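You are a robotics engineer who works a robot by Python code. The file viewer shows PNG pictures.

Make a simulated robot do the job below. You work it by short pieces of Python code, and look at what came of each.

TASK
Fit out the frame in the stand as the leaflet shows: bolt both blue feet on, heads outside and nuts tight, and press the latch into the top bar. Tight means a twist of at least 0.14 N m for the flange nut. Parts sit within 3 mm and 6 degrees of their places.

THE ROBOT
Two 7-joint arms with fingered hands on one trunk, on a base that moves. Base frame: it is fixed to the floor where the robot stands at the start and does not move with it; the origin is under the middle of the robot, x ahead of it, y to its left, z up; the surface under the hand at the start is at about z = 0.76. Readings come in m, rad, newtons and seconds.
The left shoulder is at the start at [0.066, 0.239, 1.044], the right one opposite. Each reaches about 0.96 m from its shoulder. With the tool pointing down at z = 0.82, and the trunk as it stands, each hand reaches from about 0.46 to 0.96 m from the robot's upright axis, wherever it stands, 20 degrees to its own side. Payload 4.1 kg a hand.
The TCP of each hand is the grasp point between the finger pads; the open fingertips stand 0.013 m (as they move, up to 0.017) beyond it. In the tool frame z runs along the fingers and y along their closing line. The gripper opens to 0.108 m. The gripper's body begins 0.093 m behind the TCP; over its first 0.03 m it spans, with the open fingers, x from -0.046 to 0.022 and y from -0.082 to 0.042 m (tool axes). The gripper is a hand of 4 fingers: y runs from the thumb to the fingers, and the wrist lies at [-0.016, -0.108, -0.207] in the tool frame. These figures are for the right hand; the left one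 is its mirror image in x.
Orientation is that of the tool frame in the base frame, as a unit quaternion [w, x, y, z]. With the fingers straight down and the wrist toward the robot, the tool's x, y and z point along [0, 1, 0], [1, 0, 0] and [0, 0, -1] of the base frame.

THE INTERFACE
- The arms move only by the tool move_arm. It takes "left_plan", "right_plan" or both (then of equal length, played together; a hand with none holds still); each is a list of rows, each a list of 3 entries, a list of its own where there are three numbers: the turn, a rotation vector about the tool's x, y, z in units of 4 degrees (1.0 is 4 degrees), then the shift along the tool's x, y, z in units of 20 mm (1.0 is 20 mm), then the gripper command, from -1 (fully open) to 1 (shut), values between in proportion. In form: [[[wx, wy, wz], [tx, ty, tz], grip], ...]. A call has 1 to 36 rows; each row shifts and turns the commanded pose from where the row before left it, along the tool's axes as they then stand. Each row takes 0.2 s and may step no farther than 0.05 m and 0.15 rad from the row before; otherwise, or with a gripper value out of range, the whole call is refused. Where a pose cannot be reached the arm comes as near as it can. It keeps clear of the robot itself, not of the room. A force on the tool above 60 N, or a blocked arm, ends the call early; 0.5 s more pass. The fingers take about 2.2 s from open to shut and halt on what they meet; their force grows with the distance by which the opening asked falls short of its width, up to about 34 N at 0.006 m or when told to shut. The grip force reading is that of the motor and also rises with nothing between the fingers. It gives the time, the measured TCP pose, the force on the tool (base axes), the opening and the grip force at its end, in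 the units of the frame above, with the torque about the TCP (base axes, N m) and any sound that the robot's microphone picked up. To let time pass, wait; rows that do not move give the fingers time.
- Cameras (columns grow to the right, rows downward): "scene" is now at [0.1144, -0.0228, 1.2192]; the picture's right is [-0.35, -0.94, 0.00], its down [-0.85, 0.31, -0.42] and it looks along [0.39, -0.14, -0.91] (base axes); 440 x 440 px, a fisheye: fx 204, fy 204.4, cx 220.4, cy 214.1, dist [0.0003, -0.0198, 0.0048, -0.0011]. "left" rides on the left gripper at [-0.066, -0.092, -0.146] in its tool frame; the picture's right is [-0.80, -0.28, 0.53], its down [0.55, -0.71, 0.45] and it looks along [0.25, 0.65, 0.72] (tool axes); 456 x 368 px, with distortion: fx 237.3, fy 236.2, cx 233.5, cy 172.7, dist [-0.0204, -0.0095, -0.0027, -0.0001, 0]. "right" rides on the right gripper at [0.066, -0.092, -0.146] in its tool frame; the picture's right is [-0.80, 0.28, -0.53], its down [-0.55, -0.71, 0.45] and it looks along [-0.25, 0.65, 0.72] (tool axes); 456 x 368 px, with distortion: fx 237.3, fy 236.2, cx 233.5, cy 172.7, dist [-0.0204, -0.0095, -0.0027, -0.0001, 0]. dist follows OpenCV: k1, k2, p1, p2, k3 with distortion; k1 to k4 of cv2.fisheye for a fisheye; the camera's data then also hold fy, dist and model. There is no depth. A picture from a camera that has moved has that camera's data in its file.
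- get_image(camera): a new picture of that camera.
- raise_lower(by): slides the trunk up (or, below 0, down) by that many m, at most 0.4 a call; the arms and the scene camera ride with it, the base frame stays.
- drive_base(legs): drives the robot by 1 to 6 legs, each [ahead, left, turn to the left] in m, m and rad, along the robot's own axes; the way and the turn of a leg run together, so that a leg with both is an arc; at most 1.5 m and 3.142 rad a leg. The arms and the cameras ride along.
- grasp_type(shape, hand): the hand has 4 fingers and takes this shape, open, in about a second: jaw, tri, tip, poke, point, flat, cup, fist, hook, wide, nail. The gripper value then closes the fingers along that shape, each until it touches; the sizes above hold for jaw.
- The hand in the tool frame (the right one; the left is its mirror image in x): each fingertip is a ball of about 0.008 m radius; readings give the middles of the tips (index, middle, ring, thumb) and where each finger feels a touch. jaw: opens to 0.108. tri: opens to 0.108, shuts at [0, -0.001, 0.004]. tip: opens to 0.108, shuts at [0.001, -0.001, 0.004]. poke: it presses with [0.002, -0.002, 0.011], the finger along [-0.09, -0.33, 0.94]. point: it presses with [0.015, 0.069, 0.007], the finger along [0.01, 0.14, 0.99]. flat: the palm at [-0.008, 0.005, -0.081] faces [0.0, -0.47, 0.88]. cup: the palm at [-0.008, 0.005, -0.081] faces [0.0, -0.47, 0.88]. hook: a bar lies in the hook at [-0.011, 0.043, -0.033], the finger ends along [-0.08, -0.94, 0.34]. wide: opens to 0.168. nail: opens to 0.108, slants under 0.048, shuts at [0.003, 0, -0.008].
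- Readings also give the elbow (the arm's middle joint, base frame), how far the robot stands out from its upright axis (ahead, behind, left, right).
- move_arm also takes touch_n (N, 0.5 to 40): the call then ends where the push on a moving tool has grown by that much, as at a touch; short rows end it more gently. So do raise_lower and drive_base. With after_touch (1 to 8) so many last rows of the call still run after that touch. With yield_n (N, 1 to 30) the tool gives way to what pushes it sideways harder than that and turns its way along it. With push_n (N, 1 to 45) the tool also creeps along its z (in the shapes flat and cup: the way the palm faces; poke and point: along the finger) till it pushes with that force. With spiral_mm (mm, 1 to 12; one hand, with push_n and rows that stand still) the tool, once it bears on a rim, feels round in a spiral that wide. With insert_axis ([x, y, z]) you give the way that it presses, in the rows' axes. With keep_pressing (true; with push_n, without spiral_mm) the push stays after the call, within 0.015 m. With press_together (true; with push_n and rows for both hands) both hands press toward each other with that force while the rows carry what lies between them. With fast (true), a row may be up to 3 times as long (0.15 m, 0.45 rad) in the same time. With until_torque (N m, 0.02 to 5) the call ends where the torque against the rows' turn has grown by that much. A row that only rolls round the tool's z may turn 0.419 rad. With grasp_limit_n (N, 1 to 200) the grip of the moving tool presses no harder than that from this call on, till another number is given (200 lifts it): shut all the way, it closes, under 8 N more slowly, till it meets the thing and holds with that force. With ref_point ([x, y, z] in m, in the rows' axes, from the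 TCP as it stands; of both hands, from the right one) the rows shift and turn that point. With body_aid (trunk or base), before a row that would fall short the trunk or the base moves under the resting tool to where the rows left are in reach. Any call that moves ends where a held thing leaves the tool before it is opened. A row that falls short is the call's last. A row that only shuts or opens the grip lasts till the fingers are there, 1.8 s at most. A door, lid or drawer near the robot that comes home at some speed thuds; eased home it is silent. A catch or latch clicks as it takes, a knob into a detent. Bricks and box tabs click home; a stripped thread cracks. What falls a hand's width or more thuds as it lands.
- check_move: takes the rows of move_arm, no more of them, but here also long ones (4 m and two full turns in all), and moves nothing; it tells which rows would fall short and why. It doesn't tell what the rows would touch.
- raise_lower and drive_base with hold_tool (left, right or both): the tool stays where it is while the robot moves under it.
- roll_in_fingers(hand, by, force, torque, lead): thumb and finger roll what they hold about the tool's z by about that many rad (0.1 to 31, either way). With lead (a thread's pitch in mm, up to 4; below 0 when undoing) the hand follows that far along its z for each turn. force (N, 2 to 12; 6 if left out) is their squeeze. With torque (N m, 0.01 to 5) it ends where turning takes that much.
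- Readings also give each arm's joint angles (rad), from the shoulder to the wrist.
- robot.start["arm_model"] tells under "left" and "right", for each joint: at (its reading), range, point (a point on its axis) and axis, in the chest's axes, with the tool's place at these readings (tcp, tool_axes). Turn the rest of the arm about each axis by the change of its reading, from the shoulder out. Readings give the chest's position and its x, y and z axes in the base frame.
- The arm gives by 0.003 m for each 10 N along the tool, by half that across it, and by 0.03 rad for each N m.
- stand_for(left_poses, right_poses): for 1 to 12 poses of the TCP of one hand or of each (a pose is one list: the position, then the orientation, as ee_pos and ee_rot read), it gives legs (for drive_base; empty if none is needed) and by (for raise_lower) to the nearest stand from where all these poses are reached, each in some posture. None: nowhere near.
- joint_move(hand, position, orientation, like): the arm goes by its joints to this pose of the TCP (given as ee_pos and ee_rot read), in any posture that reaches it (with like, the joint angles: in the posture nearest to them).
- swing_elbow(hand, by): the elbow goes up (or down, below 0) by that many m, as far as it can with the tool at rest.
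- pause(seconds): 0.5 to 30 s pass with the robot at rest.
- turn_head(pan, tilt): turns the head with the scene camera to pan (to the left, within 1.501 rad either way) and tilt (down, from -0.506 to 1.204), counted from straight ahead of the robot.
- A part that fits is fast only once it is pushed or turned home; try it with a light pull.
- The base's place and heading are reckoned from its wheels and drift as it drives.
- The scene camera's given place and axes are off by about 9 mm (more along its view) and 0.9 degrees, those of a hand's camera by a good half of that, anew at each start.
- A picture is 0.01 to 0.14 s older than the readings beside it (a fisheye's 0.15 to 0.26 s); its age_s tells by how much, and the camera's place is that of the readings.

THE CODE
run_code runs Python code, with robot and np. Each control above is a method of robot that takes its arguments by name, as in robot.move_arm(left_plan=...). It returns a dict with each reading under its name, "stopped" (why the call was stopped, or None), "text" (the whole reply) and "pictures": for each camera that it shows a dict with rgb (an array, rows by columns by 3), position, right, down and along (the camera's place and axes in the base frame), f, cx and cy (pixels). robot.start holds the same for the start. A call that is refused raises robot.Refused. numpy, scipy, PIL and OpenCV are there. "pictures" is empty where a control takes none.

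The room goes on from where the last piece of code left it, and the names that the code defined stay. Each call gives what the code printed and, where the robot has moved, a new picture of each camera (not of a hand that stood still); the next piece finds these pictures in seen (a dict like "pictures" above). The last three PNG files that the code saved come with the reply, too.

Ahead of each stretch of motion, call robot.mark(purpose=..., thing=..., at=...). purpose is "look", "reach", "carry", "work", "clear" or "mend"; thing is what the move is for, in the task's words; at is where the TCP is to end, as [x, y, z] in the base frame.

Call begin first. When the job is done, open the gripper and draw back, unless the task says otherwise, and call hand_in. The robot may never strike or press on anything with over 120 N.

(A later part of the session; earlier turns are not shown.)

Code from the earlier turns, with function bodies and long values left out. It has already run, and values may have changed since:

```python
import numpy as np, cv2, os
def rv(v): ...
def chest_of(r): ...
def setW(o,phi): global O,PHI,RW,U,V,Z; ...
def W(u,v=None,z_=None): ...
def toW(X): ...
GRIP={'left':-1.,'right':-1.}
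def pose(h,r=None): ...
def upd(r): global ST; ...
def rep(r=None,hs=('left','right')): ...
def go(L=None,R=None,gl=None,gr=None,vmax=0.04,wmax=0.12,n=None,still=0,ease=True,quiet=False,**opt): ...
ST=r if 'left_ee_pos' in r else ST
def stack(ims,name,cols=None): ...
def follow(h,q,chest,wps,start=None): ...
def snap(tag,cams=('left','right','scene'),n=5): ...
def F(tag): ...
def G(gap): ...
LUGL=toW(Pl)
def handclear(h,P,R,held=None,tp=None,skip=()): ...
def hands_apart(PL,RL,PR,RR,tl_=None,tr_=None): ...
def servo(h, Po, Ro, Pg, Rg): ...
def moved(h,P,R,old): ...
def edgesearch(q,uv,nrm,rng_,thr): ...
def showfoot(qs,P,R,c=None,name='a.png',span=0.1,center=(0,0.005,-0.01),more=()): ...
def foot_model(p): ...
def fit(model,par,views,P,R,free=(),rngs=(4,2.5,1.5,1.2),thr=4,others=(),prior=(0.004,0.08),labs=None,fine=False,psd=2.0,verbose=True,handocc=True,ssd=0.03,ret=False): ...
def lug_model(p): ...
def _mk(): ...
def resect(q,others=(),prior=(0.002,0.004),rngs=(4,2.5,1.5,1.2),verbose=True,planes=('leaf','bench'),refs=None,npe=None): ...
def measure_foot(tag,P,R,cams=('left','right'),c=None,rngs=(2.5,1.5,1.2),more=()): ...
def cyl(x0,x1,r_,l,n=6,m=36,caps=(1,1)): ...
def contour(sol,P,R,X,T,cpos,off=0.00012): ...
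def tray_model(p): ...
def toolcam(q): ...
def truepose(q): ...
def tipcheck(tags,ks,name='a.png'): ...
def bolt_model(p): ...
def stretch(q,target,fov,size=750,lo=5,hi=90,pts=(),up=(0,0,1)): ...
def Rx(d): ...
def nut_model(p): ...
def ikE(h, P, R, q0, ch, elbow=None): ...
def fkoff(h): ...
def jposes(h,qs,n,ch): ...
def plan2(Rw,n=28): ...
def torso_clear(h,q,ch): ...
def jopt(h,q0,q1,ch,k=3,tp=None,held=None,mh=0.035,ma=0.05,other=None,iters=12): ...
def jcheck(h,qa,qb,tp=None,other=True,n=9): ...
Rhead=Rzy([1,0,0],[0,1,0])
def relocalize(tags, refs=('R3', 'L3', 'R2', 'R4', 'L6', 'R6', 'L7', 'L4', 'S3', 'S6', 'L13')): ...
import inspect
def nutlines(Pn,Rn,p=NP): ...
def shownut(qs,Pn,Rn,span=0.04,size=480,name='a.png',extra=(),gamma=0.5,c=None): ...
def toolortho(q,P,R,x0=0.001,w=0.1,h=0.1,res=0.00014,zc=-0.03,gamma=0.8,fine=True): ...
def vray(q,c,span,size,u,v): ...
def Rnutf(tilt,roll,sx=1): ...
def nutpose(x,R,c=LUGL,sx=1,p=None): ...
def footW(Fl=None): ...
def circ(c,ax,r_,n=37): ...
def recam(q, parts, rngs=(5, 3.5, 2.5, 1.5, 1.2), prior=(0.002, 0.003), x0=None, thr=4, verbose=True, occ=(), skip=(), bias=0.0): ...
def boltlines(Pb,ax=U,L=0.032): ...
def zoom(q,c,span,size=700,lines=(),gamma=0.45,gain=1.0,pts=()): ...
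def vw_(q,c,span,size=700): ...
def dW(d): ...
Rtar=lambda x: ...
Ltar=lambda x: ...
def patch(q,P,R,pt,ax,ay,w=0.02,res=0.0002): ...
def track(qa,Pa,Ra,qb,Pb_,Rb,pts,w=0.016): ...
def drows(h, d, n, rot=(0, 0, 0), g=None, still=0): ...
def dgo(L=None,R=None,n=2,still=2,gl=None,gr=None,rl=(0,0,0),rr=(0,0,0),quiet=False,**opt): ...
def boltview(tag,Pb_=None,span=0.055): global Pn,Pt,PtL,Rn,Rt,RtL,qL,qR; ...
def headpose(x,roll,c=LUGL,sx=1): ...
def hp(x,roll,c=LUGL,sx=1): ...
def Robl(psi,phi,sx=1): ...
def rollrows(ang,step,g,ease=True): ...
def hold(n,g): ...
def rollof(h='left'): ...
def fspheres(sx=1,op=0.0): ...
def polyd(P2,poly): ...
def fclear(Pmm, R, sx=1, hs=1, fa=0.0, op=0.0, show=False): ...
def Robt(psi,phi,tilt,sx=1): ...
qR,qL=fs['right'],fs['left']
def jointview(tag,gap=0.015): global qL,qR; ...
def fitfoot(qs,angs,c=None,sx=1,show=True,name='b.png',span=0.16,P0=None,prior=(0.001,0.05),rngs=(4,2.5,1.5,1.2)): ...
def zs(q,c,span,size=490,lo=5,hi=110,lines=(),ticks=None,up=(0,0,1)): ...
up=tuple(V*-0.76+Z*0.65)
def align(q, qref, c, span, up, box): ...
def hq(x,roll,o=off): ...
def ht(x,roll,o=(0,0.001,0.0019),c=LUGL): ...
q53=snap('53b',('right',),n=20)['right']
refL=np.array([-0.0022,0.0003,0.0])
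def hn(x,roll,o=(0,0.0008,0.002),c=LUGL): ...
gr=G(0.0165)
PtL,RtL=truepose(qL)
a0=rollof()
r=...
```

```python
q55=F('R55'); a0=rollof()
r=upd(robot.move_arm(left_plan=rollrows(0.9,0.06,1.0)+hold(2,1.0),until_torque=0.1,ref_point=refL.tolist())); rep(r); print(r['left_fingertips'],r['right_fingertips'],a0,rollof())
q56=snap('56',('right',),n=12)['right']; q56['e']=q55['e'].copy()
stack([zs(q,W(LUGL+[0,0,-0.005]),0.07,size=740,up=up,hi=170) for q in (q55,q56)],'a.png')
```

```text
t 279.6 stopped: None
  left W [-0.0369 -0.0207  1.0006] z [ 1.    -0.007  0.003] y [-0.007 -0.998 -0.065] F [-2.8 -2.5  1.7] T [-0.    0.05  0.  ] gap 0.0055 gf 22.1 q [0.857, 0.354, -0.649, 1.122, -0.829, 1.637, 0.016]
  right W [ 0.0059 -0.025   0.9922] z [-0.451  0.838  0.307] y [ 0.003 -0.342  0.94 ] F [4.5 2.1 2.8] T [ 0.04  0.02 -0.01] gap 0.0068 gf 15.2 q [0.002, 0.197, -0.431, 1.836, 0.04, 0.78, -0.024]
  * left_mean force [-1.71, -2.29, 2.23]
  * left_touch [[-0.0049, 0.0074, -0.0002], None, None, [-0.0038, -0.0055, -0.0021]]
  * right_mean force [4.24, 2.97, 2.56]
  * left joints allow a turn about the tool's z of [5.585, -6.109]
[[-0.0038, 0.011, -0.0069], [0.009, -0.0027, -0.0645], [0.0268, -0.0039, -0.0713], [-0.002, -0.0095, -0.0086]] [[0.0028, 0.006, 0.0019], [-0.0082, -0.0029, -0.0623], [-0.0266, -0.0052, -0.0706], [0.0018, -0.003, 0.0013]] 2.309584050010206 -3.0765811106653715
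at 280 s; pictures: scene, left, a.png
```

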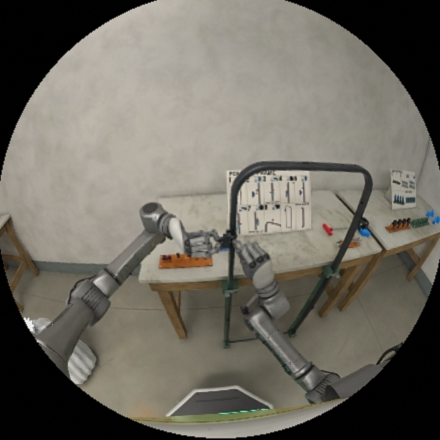

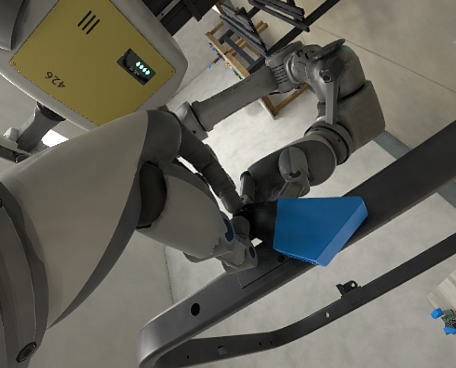

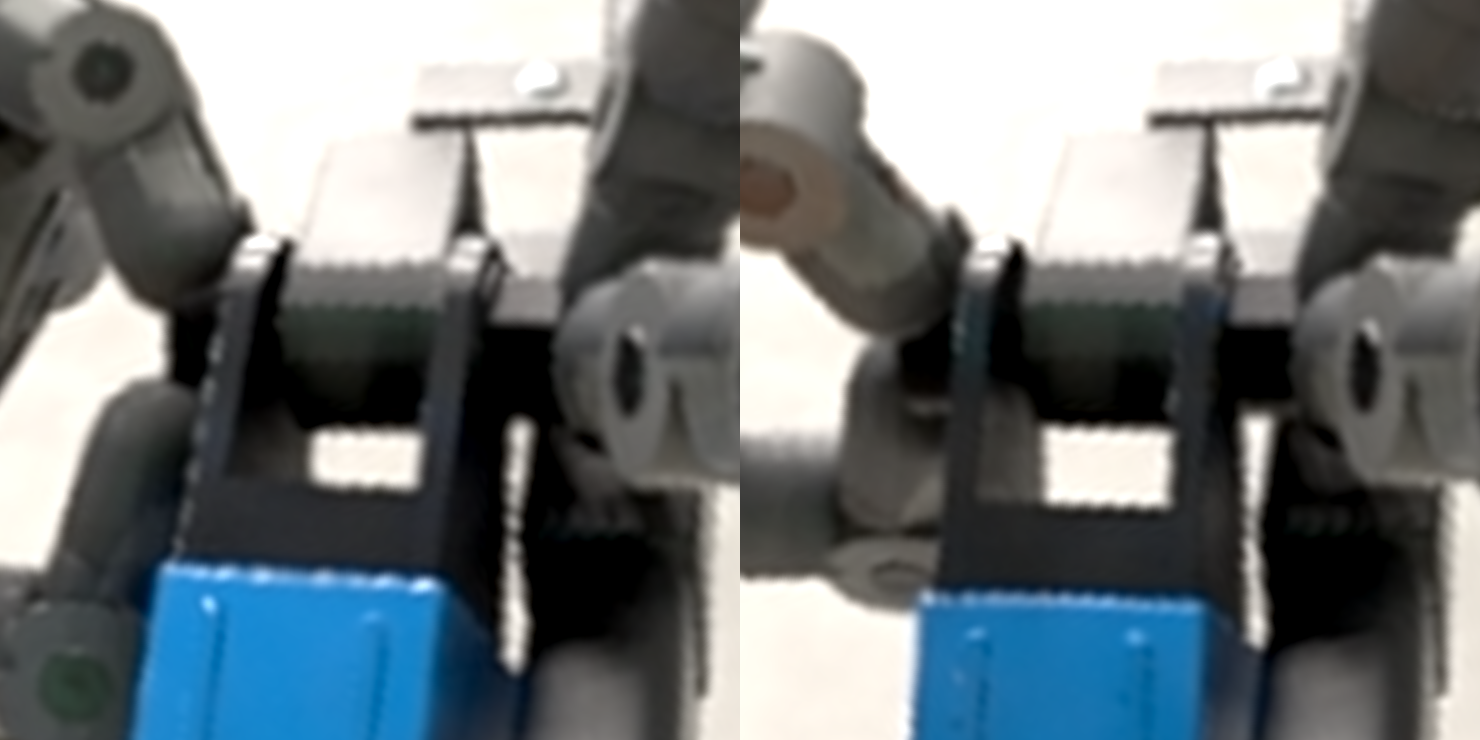

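```python
x=robot.get_image(camera='right'); print(x.keys()); print(x['text'][:300])
def tq(n=5):
    A=[]
    for i in range(n):
        r=upd(robot.pause(seconds=0.5)); A.append(np.r_[RW.T@r['left_torque'],RW.T@r['right_torque'],RW.T@r['left_force'],RW.T@r['right_force']])
    A=np.array(A); print('TL',A[:,:3].mean(0).round(3),'TR',A[:,3:6].mean(0).round(3),'FL',A[:,6:9].mean(0).round(2),'FR',A[:,9:].mean(0).round(2),'u samples',A[:,0].round(2),A[:,3].round(2)); return A
A=tq(4); print([k for k in ST if 'mean' in k or 'sound' in k])
```

```text
dict_keys(['stopped', 'text', 'taken', 'pictures'])
taken
TL [-0.004  0.021 -0.008] TR [-0.002  0.038 -0.035] FL [-2.15 -1.91  2.12] FR [4.67 2.45 2.88] u samples [-0.01  0.01 -0.02 -0.  ] [ 0.01 -0.03  0.    0.  ]
['left_mean force', 'right_mean force']
at 282 s; pictures: scene
```

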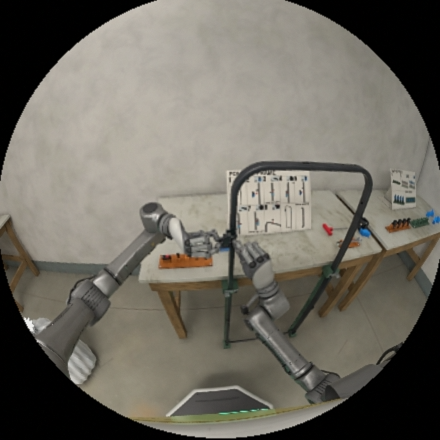

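```python
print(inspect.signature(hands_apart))
pcL=np.array([-0.001,0.0012,0.0036]); pcR=np.array([0.001,0.0012,0.0036])
def sideL(x,phi,psi=75,back=0.0,o=(0,0,0),c=LUGL):
    R=Robl(psi,phi,-1); return W(c+np.array([x,0,0])+o)-R@(pcL+[0,0,back]),R
def sideR(x,phi=20,psi=63,back=0.0,o=(0,0,0),c=LUGL):
    R=Robl(psi,phi,1); return W(c+np.array([x,0,0])+o)-R@(pcR+[0,0,back]),R
ch=chest_of(ST); q=np.array(ST['left_joint angles'])
wl=[hn(-0.04,3.2)]+[hn(-0.05,a) for a in (2.6,2.0,1.4,0.8)]+[sideL(-0.05,-65,25),sideL(-0.04,-80,55,0.02),sideL(-0.021,-85,75,0.02),sideL(-0.021,-85),sideL(-0.021,-60),sideL(-0.021,-35),sideL(-0.021,-15)]
tpl=[[-0.001,0.0115,0.003],[0.0094,-0.002,-0.064],[0.027,-0.004,-0.07],[-0.001,-0.0105,0.0025]]
for w_,x in zip(wl,follow('left',q,ch,wl)):
    print(x[0],x[1],x[2],hands_apart(*w_,*sideR(0.018),tl_=tpl),handclear('left',*w_,tp=tpl,skip=('lugL',)))
for psi in (65,75,85):
  for phi in (-85,-60,-35):
    R_=RW.T@Robl(psi,phi,-1); print(psi,phi,fclear(np.array([-19.8,0,0])-R_@(pcL*1000),R_,hs=-1,fa=-4))
```

```text
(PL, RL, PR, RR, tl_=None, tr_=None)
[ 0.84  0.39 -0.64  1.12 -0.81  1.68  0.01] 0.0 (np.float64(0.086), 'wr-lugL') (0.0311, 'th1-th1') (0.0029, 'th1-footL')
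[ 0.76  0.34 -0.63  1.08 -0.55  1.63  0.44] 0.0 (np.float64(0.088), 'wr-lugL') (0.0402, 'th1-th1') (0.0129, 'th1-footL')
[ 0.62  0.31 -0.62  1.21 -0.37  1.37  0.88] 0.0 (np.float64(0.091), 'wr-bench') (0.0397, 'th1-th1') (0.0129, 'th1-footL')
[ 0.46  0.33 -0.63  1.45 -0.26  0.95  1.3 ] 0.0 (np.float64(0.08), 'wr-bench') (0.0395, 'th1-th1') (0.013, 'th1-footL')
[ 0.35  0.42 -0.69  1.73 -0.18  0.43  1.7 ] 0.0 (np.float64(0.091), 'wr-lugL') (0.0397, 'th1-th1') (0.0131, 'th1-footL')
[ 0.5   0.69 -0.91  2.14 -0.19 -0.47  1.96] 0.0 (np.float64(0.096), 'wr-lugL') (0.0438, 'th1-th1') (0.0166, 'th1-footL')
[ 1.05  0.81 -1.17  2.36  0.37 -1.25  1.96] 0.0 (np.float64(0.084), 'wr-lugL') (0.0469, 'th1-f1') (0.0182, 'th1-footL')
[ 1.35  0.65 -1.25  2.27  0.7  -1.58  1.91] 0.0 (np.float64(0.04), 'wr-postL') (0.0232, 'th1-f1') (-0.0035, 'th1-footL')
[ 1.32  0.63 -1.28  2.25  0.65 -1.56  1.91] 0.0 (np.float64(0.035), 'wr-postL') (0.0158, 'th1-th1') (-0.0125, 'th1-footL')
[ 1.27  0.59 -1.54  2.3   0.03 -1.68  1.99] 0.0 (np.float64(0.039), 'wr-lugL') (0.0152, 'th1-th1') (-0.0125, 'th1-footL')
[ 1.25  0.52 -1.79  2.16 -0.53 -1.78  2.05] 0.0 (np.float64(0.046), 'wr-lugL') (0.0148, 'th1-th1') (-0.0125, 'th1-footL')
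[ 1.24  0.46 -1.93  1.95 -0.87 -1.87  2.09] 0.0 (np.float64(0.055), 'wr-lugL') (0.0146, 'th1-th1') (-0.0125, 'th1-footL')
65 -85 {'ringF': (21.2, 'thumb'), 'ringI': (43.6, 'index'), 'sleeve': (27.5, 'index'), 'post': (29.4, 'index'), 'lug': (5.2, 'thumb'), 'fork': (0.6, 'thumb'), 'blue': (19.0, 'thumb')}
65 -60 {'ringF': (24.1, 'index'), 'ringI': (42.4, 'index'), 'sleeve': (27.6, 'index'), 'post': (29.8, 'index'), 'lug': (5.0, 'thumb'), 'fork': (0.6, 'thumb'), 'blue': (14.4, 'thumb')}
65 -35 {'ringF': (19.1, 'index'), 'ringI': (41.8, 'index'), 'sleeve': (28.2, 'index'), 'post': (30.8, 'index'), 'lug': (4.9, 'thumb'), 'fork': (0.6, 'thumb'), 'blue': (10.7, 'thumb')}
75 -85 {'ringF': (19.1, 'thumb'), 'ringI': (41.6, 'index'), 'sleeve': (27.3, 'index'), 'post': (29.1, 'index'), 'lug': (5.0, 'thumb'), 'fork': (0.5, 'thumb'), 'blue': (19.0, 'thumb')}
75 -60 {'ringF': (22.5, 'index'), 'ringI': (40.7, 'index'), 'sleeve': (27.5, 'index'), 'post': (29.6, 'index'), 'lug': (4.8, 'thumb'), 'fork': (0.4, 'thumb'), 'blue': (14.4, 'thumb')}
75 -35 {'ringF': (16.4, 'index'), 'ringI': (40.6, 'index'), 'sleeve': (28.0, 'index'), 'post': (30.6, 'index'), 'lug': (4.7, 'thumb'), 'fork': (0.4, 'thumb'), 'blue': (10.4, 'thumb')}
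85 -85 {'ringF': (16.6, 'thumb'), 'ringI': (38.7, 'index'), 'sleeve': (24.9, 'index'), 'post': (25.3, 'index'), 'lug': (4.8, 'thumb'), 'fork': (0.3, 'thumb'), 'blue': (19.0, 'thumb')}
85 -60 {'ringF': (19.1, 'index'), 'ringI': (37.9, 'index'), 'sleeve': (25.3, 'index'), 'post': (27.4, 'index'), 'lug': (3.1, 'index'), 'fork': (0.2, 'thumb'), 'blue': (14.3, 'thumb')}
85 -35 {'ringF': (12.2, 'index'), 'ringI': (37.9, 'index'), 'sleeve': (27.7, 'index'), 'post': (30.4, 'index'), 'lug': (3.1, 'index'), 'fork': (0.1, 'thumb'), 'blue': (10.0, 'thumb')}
at 282 s; pictures: none, as the robot has not moved
```

```python
robot.mark(purpose='mend',thing='regrip the left bolt head and the flange nut from the side',at=sideL(-0.023,-80,72)[0].tolist())
gr=G(0.0145)
r=go(R=[sideR(0.0275,o=(0,0.0005,-0.0012))],gr=gr,n=2,quiet=True)
g=G(0.024)
r=upd(robot.move_arm(left_plan=rollrows(-0.7,0.14,1.0)+hold(2,g),ref_point=refL.tolist())); GRIP['left']=g
wl=[hn(-0.03,2.5),hn(-0.045,2.0),hn(-0.05,1.4),hn(-0.05,0.8),sideL(-0.052,-65,25),sideL(-0.045,-78,55,0.02)]
r=go(L=wl,wmax=0.145,gl=-1,quiet=True); print(r['stopped'])
r=upd(robot.grasp_type(shape='tip',hand='left')); GRIP['left']=-1
r=upd(robot.move_arm(left_plan=hold(1,G(0.03)))) if False else r
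r=go(L=[sideL(-0.036,-80,72,0.016),sideL(-0.025,-80,72,0.014)],gl=G(0.02),vmax=0.004,wmax=0.04,still=2); rep(r,['right']); print(r['left_fingertips'])
jointview('57',0.012); PtL,RtL=truepose(qL); print('left pinch',((toW(PtL+RtL@pcL)-LUGL)*1000).round(2))
Pf2,Rf2=fitfoot([qL,qR],(-7,-3,1,6))
```

```text
None
t 295.1 stopped: None
  left W [-0.0539 -0.0278  1.0115] z [ 0.312  0.163 -0.936] y [0.001 0.985 0.172] F [0.6 0.5 0.8] T [ 0.    0.01 -0.03] gap 0.0212 gf 0.1 q [1.267, 0.654, -1.251, 2.318, 0.529, -1.583, 1.913]
  * left_mean force [-0.09, -0.21, -0.02]
  * right_mean force [0.0, -3.53, -0.38]
  * right_touch [None, None, None, [-0.0073, -0.018, 0.0119]]
  * left joints allow a turn about the tool's z of [4.712, -1.047]
t 295.1 stopped: None
  right W [ 0.0085 -0.0253  0.9917] z [-0.455  0.838  0.301] y [-0.004 -0.34   0.94 ] F [-0.5 -3.3 -0.1] T [-0.07  0.    0.01] gap 0.0145 gf 0.1 q [0.002, 0.204, -0.428, 1.845, 0.038, 0.768, -0.019]
  * left_mean force [-0.09, -0.21, -0.02]
  * right_mean force [0.0, -3.53, -0.38]
  * right_touch [None, None, None, [-0.0073, -0.018, 0.0119]]
  * left joints allow a turn about the tool's z of [4.712, -1.047]
[[0.0, 0.0165, 0.0037], [0.0098, -0.0045, -0.0497], [0.0276, -0.0075, -0.0591], [0.0002, -0.0176, 0.0036]]
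L57 pts 288 edges 155 rms 0.09 0.28 TCP err W mm [ 1.5 -0.2 -0.4] rot mrad [1.8 2.6 3.7]
n 87 rms 0.21 TCP err W mm [ 0.1 -2.5  1. ] rot mrad [ 2.7 -0.3  0.2]
left pinch [-28.48  -3.68  13.31]
-7 score 245.5 rel to lug mm [ 0.15  0.18 -1.63] rot deg [-7.32 -0.14 -0.  ]
-3 score 245.5 rel to lug mm [ 0.15  0.17 -1.63] rot deg [-7.31 -0.15 -0.01]
1 score 207.9 rel to lug mm [ 0.16 -2.08 -1.2 ] rot deg [-0.2  -0.47 -0.55]
6 score 165.9 rel to lug mm [ 0.06 -0.05  0.69] rot deg [10.48 -0.74  0.77]
at 296 s; pictures: scene, right, left, a.png, b.png
```

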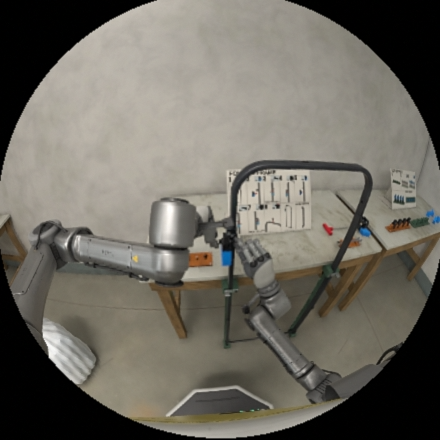

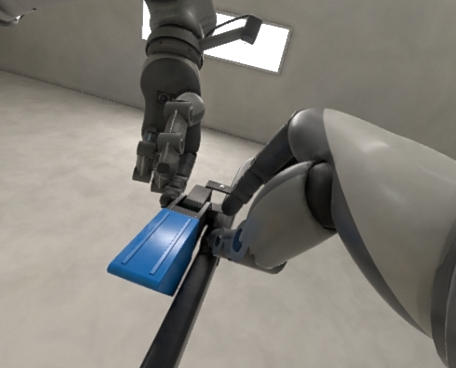

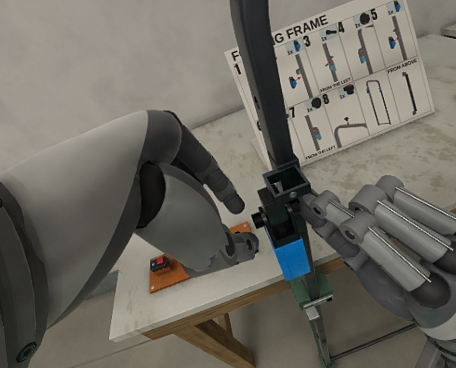

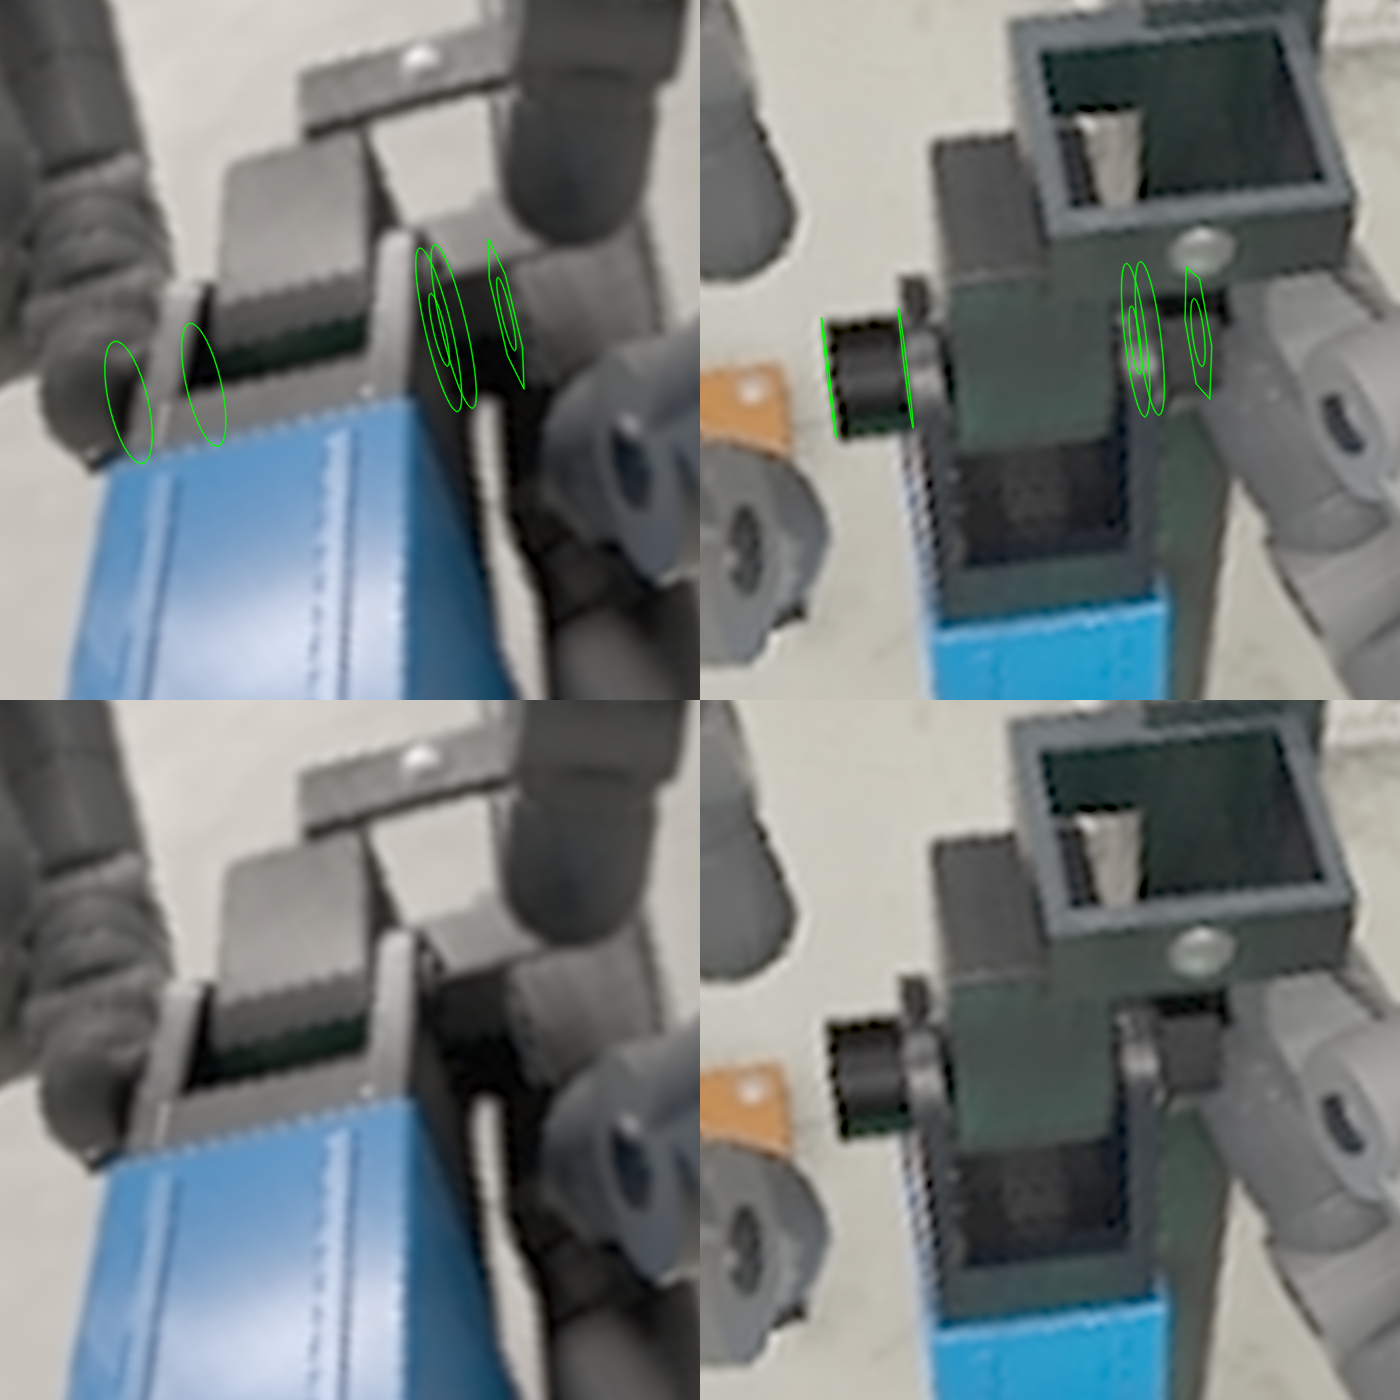

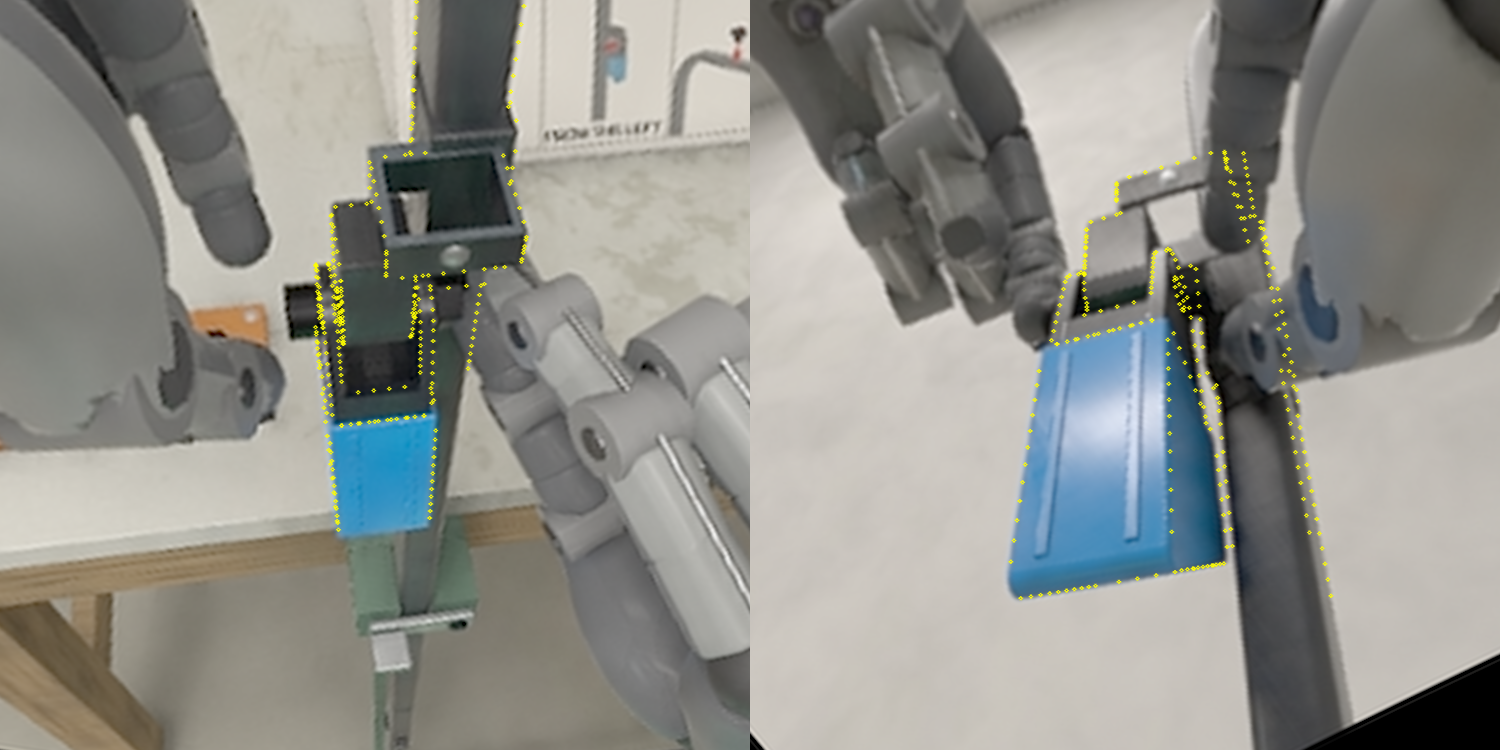

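```python
q57=snap('57b',('left',),n=25)['left']; q57['e']=qL['e'].copy()
tk3=[(W(LUGL+[x/1000,-0.005,0.005]),str(x)) for x in (8,10,12,14,16,18,20,22)]
tk4=[(W(LUGL+[x/1000,-0.005,0.005]),str(-x)) for x in (-8,-10,-12,-14,-16,-18,-20,-22)]
upL=tuple(0.75*V+0.66*Z)
stack([zs(q57,W(LUGL+[-0.014,0,0]),0.03,size=700,ticks=tk4,up=upL,hi=150,lo=10),zs(q57,W(LUGL+[0.014,0,0]),0.03,size=700,ticks=tk3,up=upL,hi=110,lo=15),zs(q57,W(LUGL+[-0.014,0,0]),0.03,size=700,up=upL,hi=150,lo=10),zs(q57,W(LUGL+[0.014,0,0]),0.03,size=700,up=upL,hi=110,lo=15)],'a.png',2)
```

```text
at 300 s; pictures: a.png
```

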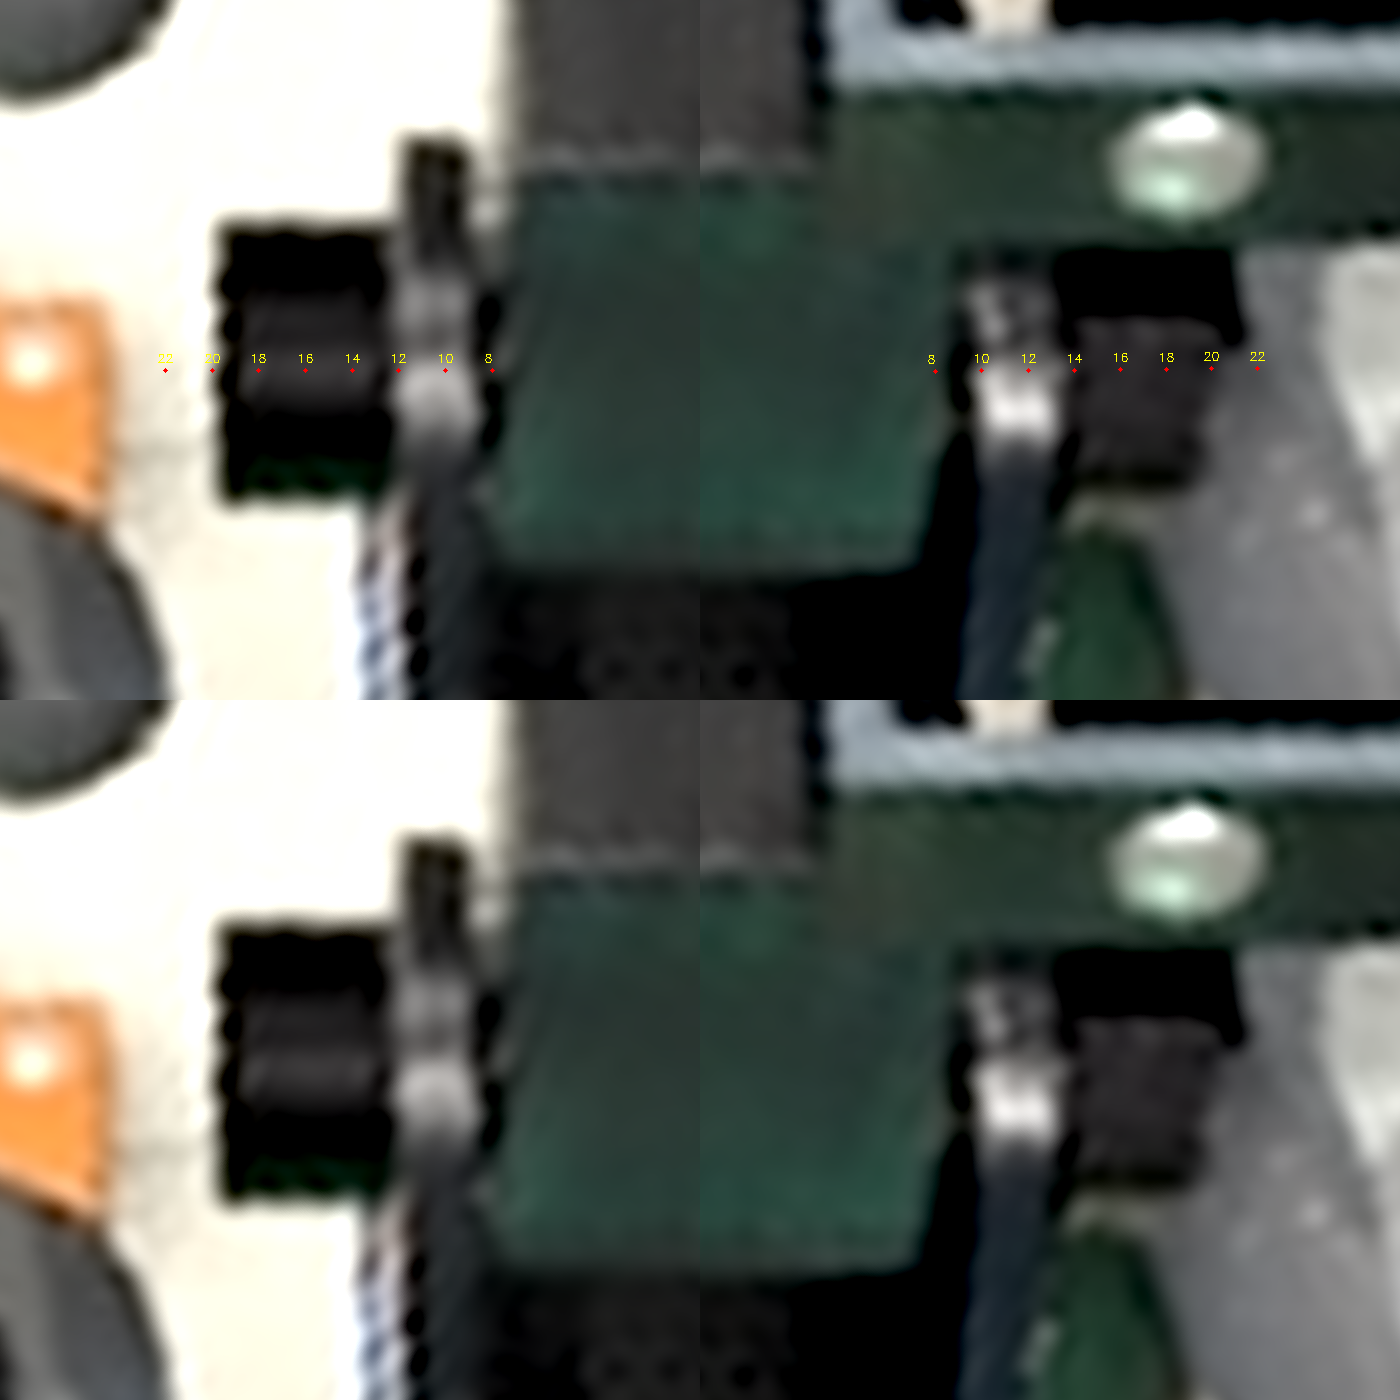

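```python
robot.mark(purpose='work',thing='tighten the left bolt and flange nut',at=sideL(-0.021,-80,72)[0].tolist())
PRc,RRc=pose('right'); Cn=PRc+RRc@pcR
R175=Robl(63,17.5)
r=go(R=[(Cn+dW([-0.0085,-0.0005,0.0003])-R175@pcR,R175)],gr=G(0.0135),n=6,ease=False,touch_n=5)
r=upd(robot.move_arm(right_plan=hold(2,1.0)+drows('right',[-0.0012,0,0],1,g=1.0)+hold(3,1.0),grasp_limit_n=20)); GRIP['right']=1.0; rep(r,['right']); print(r['right_fingertips'])
jointview('58',0.0115)
Pf2,Rf2=fitfoot([qL,qR],(-9,-6,-3))
```

```text
t 301.6 stopped: None
  right W [-0.0008 -0.0258  0.9924] z [-0.452  0.85   0.272] y [-0.003 -0.306  0.952] F [ 0.5 -0.2  0.3] T [ 0.    0.03 -0.02] gap 0.0158 gf 6.9 q [-0.012, 0.183, -0.436, 1.871, 0.033, 0.714, -0.023]
  * right_touch [[0.0013, 0.0088, 0.0053], None, None, None]
  * right joints allow a turn about the tool's z of [0.698, -2.094]
t 303.3 stopped: None
  right W [-0.0009 -0.0257  0.9929] z [-0.453  0.849  0.271] y [-0.001 -0.304  0.953] F [1.9 0.7 1.3] T [0.   0.   0.01] gap 0.0137 gf 17.7 q [-0.01, 0.183, -0.436, 1.871, 0.033, 0.712, -0.023]
  * left_mean force [-0.05, -0.22, 0.41]
  * right_mean force [1.58, 0.22, 1.07]
  * right_touch [[0.001, 0.0067, 0.0034], None, None, [0.0012, -0.0063, 0.0031]]
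  * right joints allow a turn about the tool's z of [0.698, -2.094]
[[0.0012, 0.0115, 0.0035], [-0.0091, -0.0016, -0.0624], [-0.0278, -0.0047, -0.071], [0.0018, -0.0126, 0.0018]]
L58 pts 313 edges 147 rms 0.11 0.26 TCP err W mm [ 1.5 -0.8 -1. ] rot mrad [3.9 3.  3.8]
n 87 rms 0.25 TCP err W mm [ 0.3 -1.9 -0.8] rot mrad [ 4.5  0.8 -3.2]
-9 score 231.7 rel to lug mm [-1.08 -0.08 -2.51] rot deg [-9.46  0.51 -0.35]
-6 score 229.8 rel to lug mm [-1.09 -0.1  -2.47] rot deg [-9.39  0.49 -0.22]
-3 score 206.6 rel to lug mm [-1.04 -0.12 -2.74] rot deg [-8.5   0.37 -0.35]
at 303 s; pictures: scene, right, a.png, b.png
```

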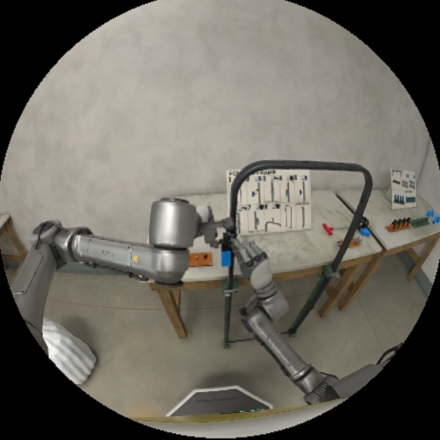

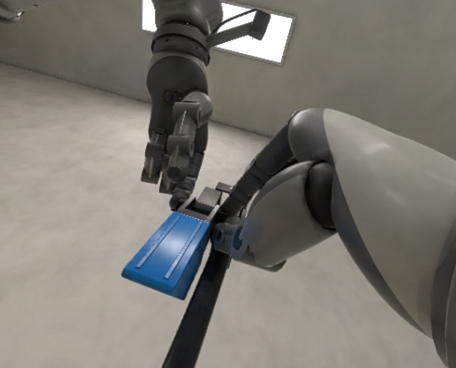

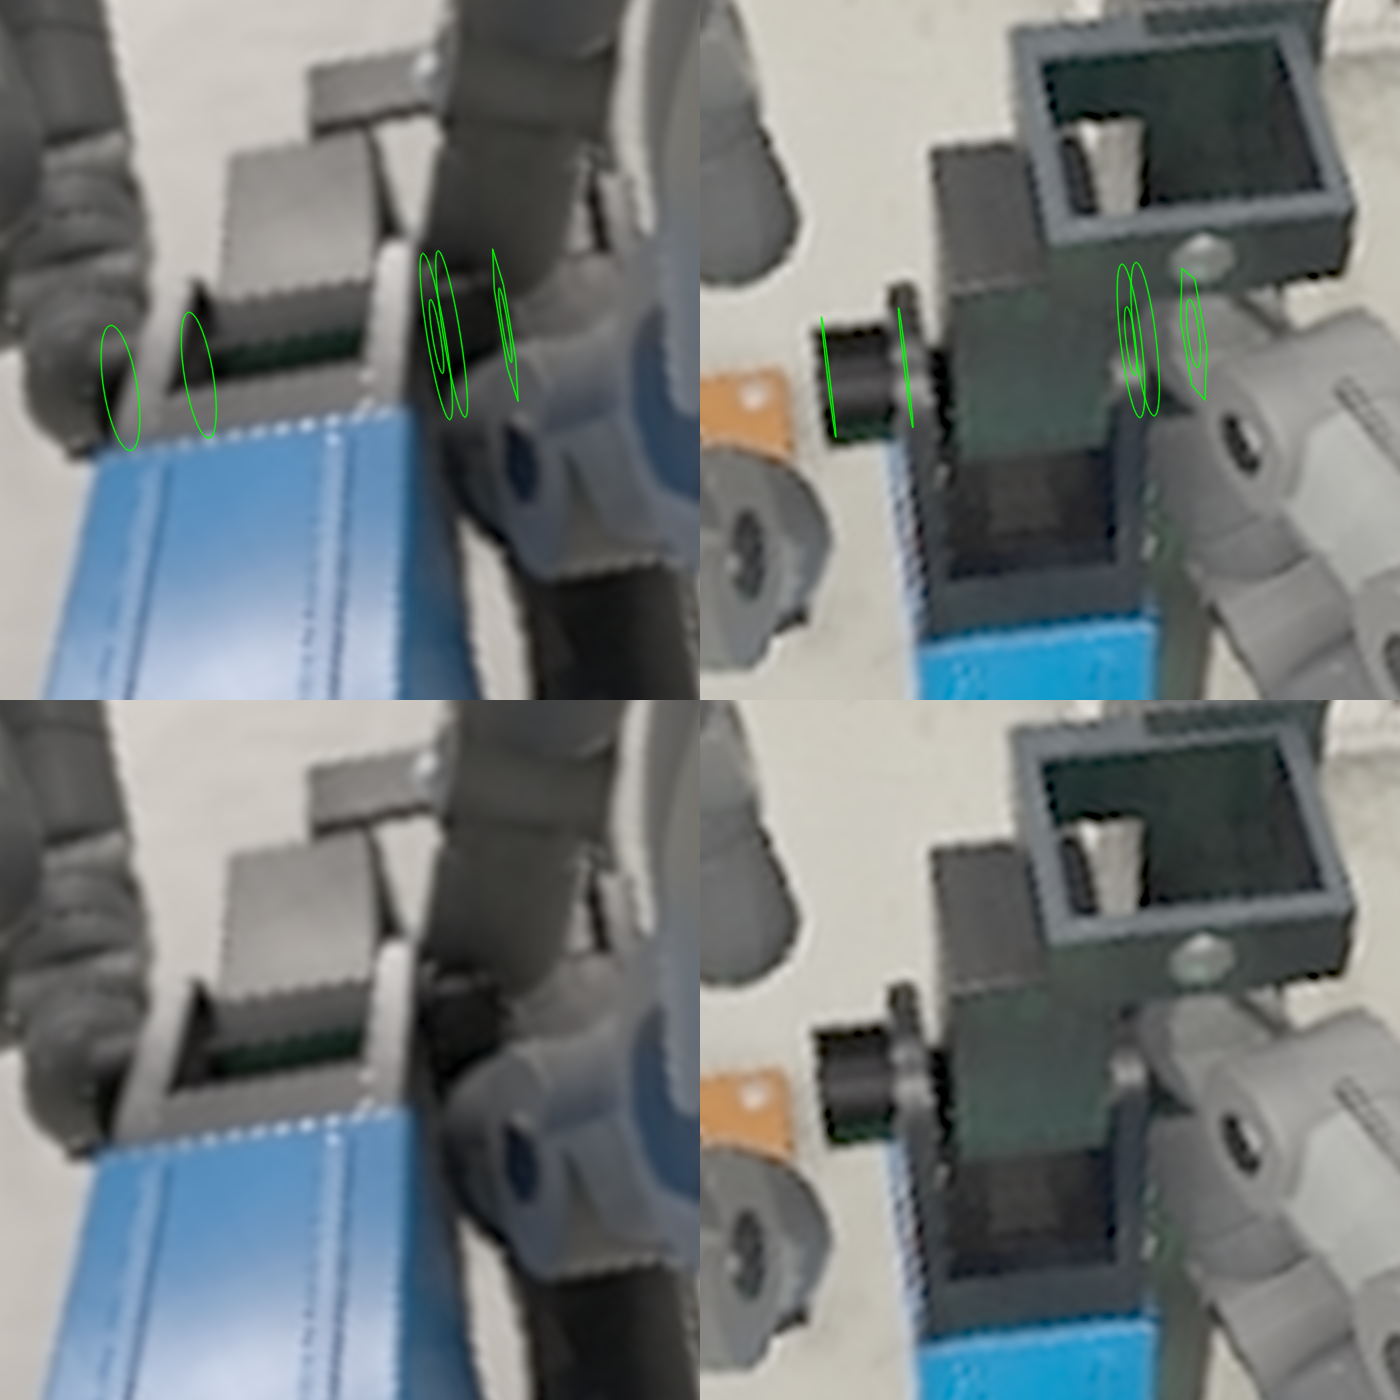

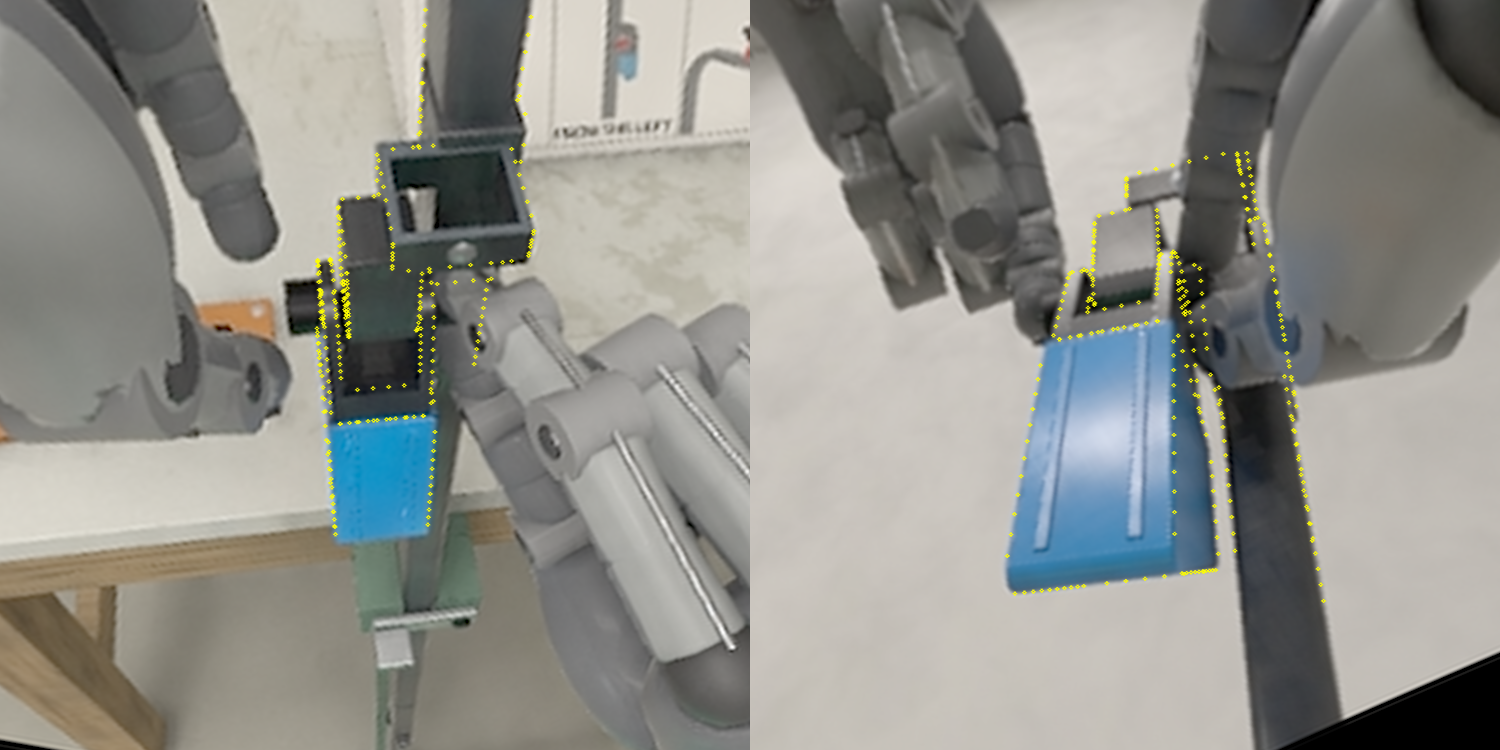

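```python
PtL,RtL=truepose(qL); pl=toW(PtL+RtL@pcL)-LUGL; print(pl*1000)
d=np.array([-0.0225,0.0,-0.0008])-pl
r=dgo(L=d,R=[-0.002,0,0],n=5,still=0,quiet=True,touch_n=6); print(r['stopped'])
r=dgo(L=[0.0035,0,0],n=4,still=0,touch_n=2.5,gl=G(0.017))
r=upd(robot.move_arm(left_plan=hold(4,1.0),grasp_limit_n=22)); GRIP['left']=1.0; rep(r); print(r['left_fingertips'],r['right_fingertips'])
jointview('59',0.0115)
```

```text
[-28.257   -4.0522  12.6928]
None
t 306.9 stopped: stopped in row 2 (left hand): the force on the tool changed by as much as was asked; the commanded pose now lies on the row's line, as far along as the tool got
  left W [-0.0517 -0.0202  0.9992] z [ 0.307  0.166 -0.937] y [-0.005  0.985  0.173] F [-7.6  1.3  2.4] T [-0.04  0.02  0.  ] gap 0.0148 gf 15.8 q [1.26, 0.649, -1.278, 2.29, 0.501, -1.559, 1.915]
  * right_touch [[0.0012, 0.0079, 0.0049], None, None, [0.0022, -0.0044, 0.003]]
  * left joints allow a turn about the tool's z of [4.363, -1.047]
  * stopped in row 2 (left hand) the force on the tool changed by as much as was asked; the commanded pose now lies on the row's line, as far along as the tool got
t 308.2 stopped: None
  left W [-0.0519 -0.0227  0.9977] z [ 0.308  0.163 -0.937] y [-0.001  0.985  0.172] F [-9.7 -3.  -0.9] T [-0.03  0.07  0.01] gap 0.0044 gf 0.0 q [1.257, 0.649, -1.279, 2.292, 0.499, -1.559, 1.915]
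  right W [-0.     -0.0254  0.9932] z [-0.451  0.85   0.274] y [-0.001 -0.307  0.952] F [ 8.1 -0.3  0.4] T [ 0.03  0.04 -0.04] gap 0.0106 gf 19.5 q [-0.012, 0.183, -0.435, 1.873, 0.035, 0.712, -0.023]
  * left_mean force [-5.95, -1.39, 0.45]
  * right_mean force [6.38, 0.82, 0.56]
  * right_touch [[0.0018, 0.0079, 0.0047], None, None, [0.0016, -0.0061, 0.0027]]
  * left joints allow a turn about the tool's z of [4.363, -1.047]
[[-0.0032, 0.002, 0.0008], [0.009, -0.0042, -0.0558], [0.0267, -0.0073, -0.0637], [-0.0019, -0.0052, 0.0015]] [[0.0027, 0.0121, 0.004], [-0.0082, -0.003, -0.0634], [-0.0278, -0.0047, -0.071], [0.0007, -0.0108, 0.0027]]
L59 pts 268 edges 165 rms 0.1 0.29 TCP err W mm [ 1.3 -0.4 -0.3] rot mrad [-0.   2.7  2.9]
n 83 rms 0.24 TCP err W mm [ 0.  -2.6  0.3] rot mrad [ 2.2 -1.2 -4.9]
at 308 s; pictures: scene, left, a.png
```

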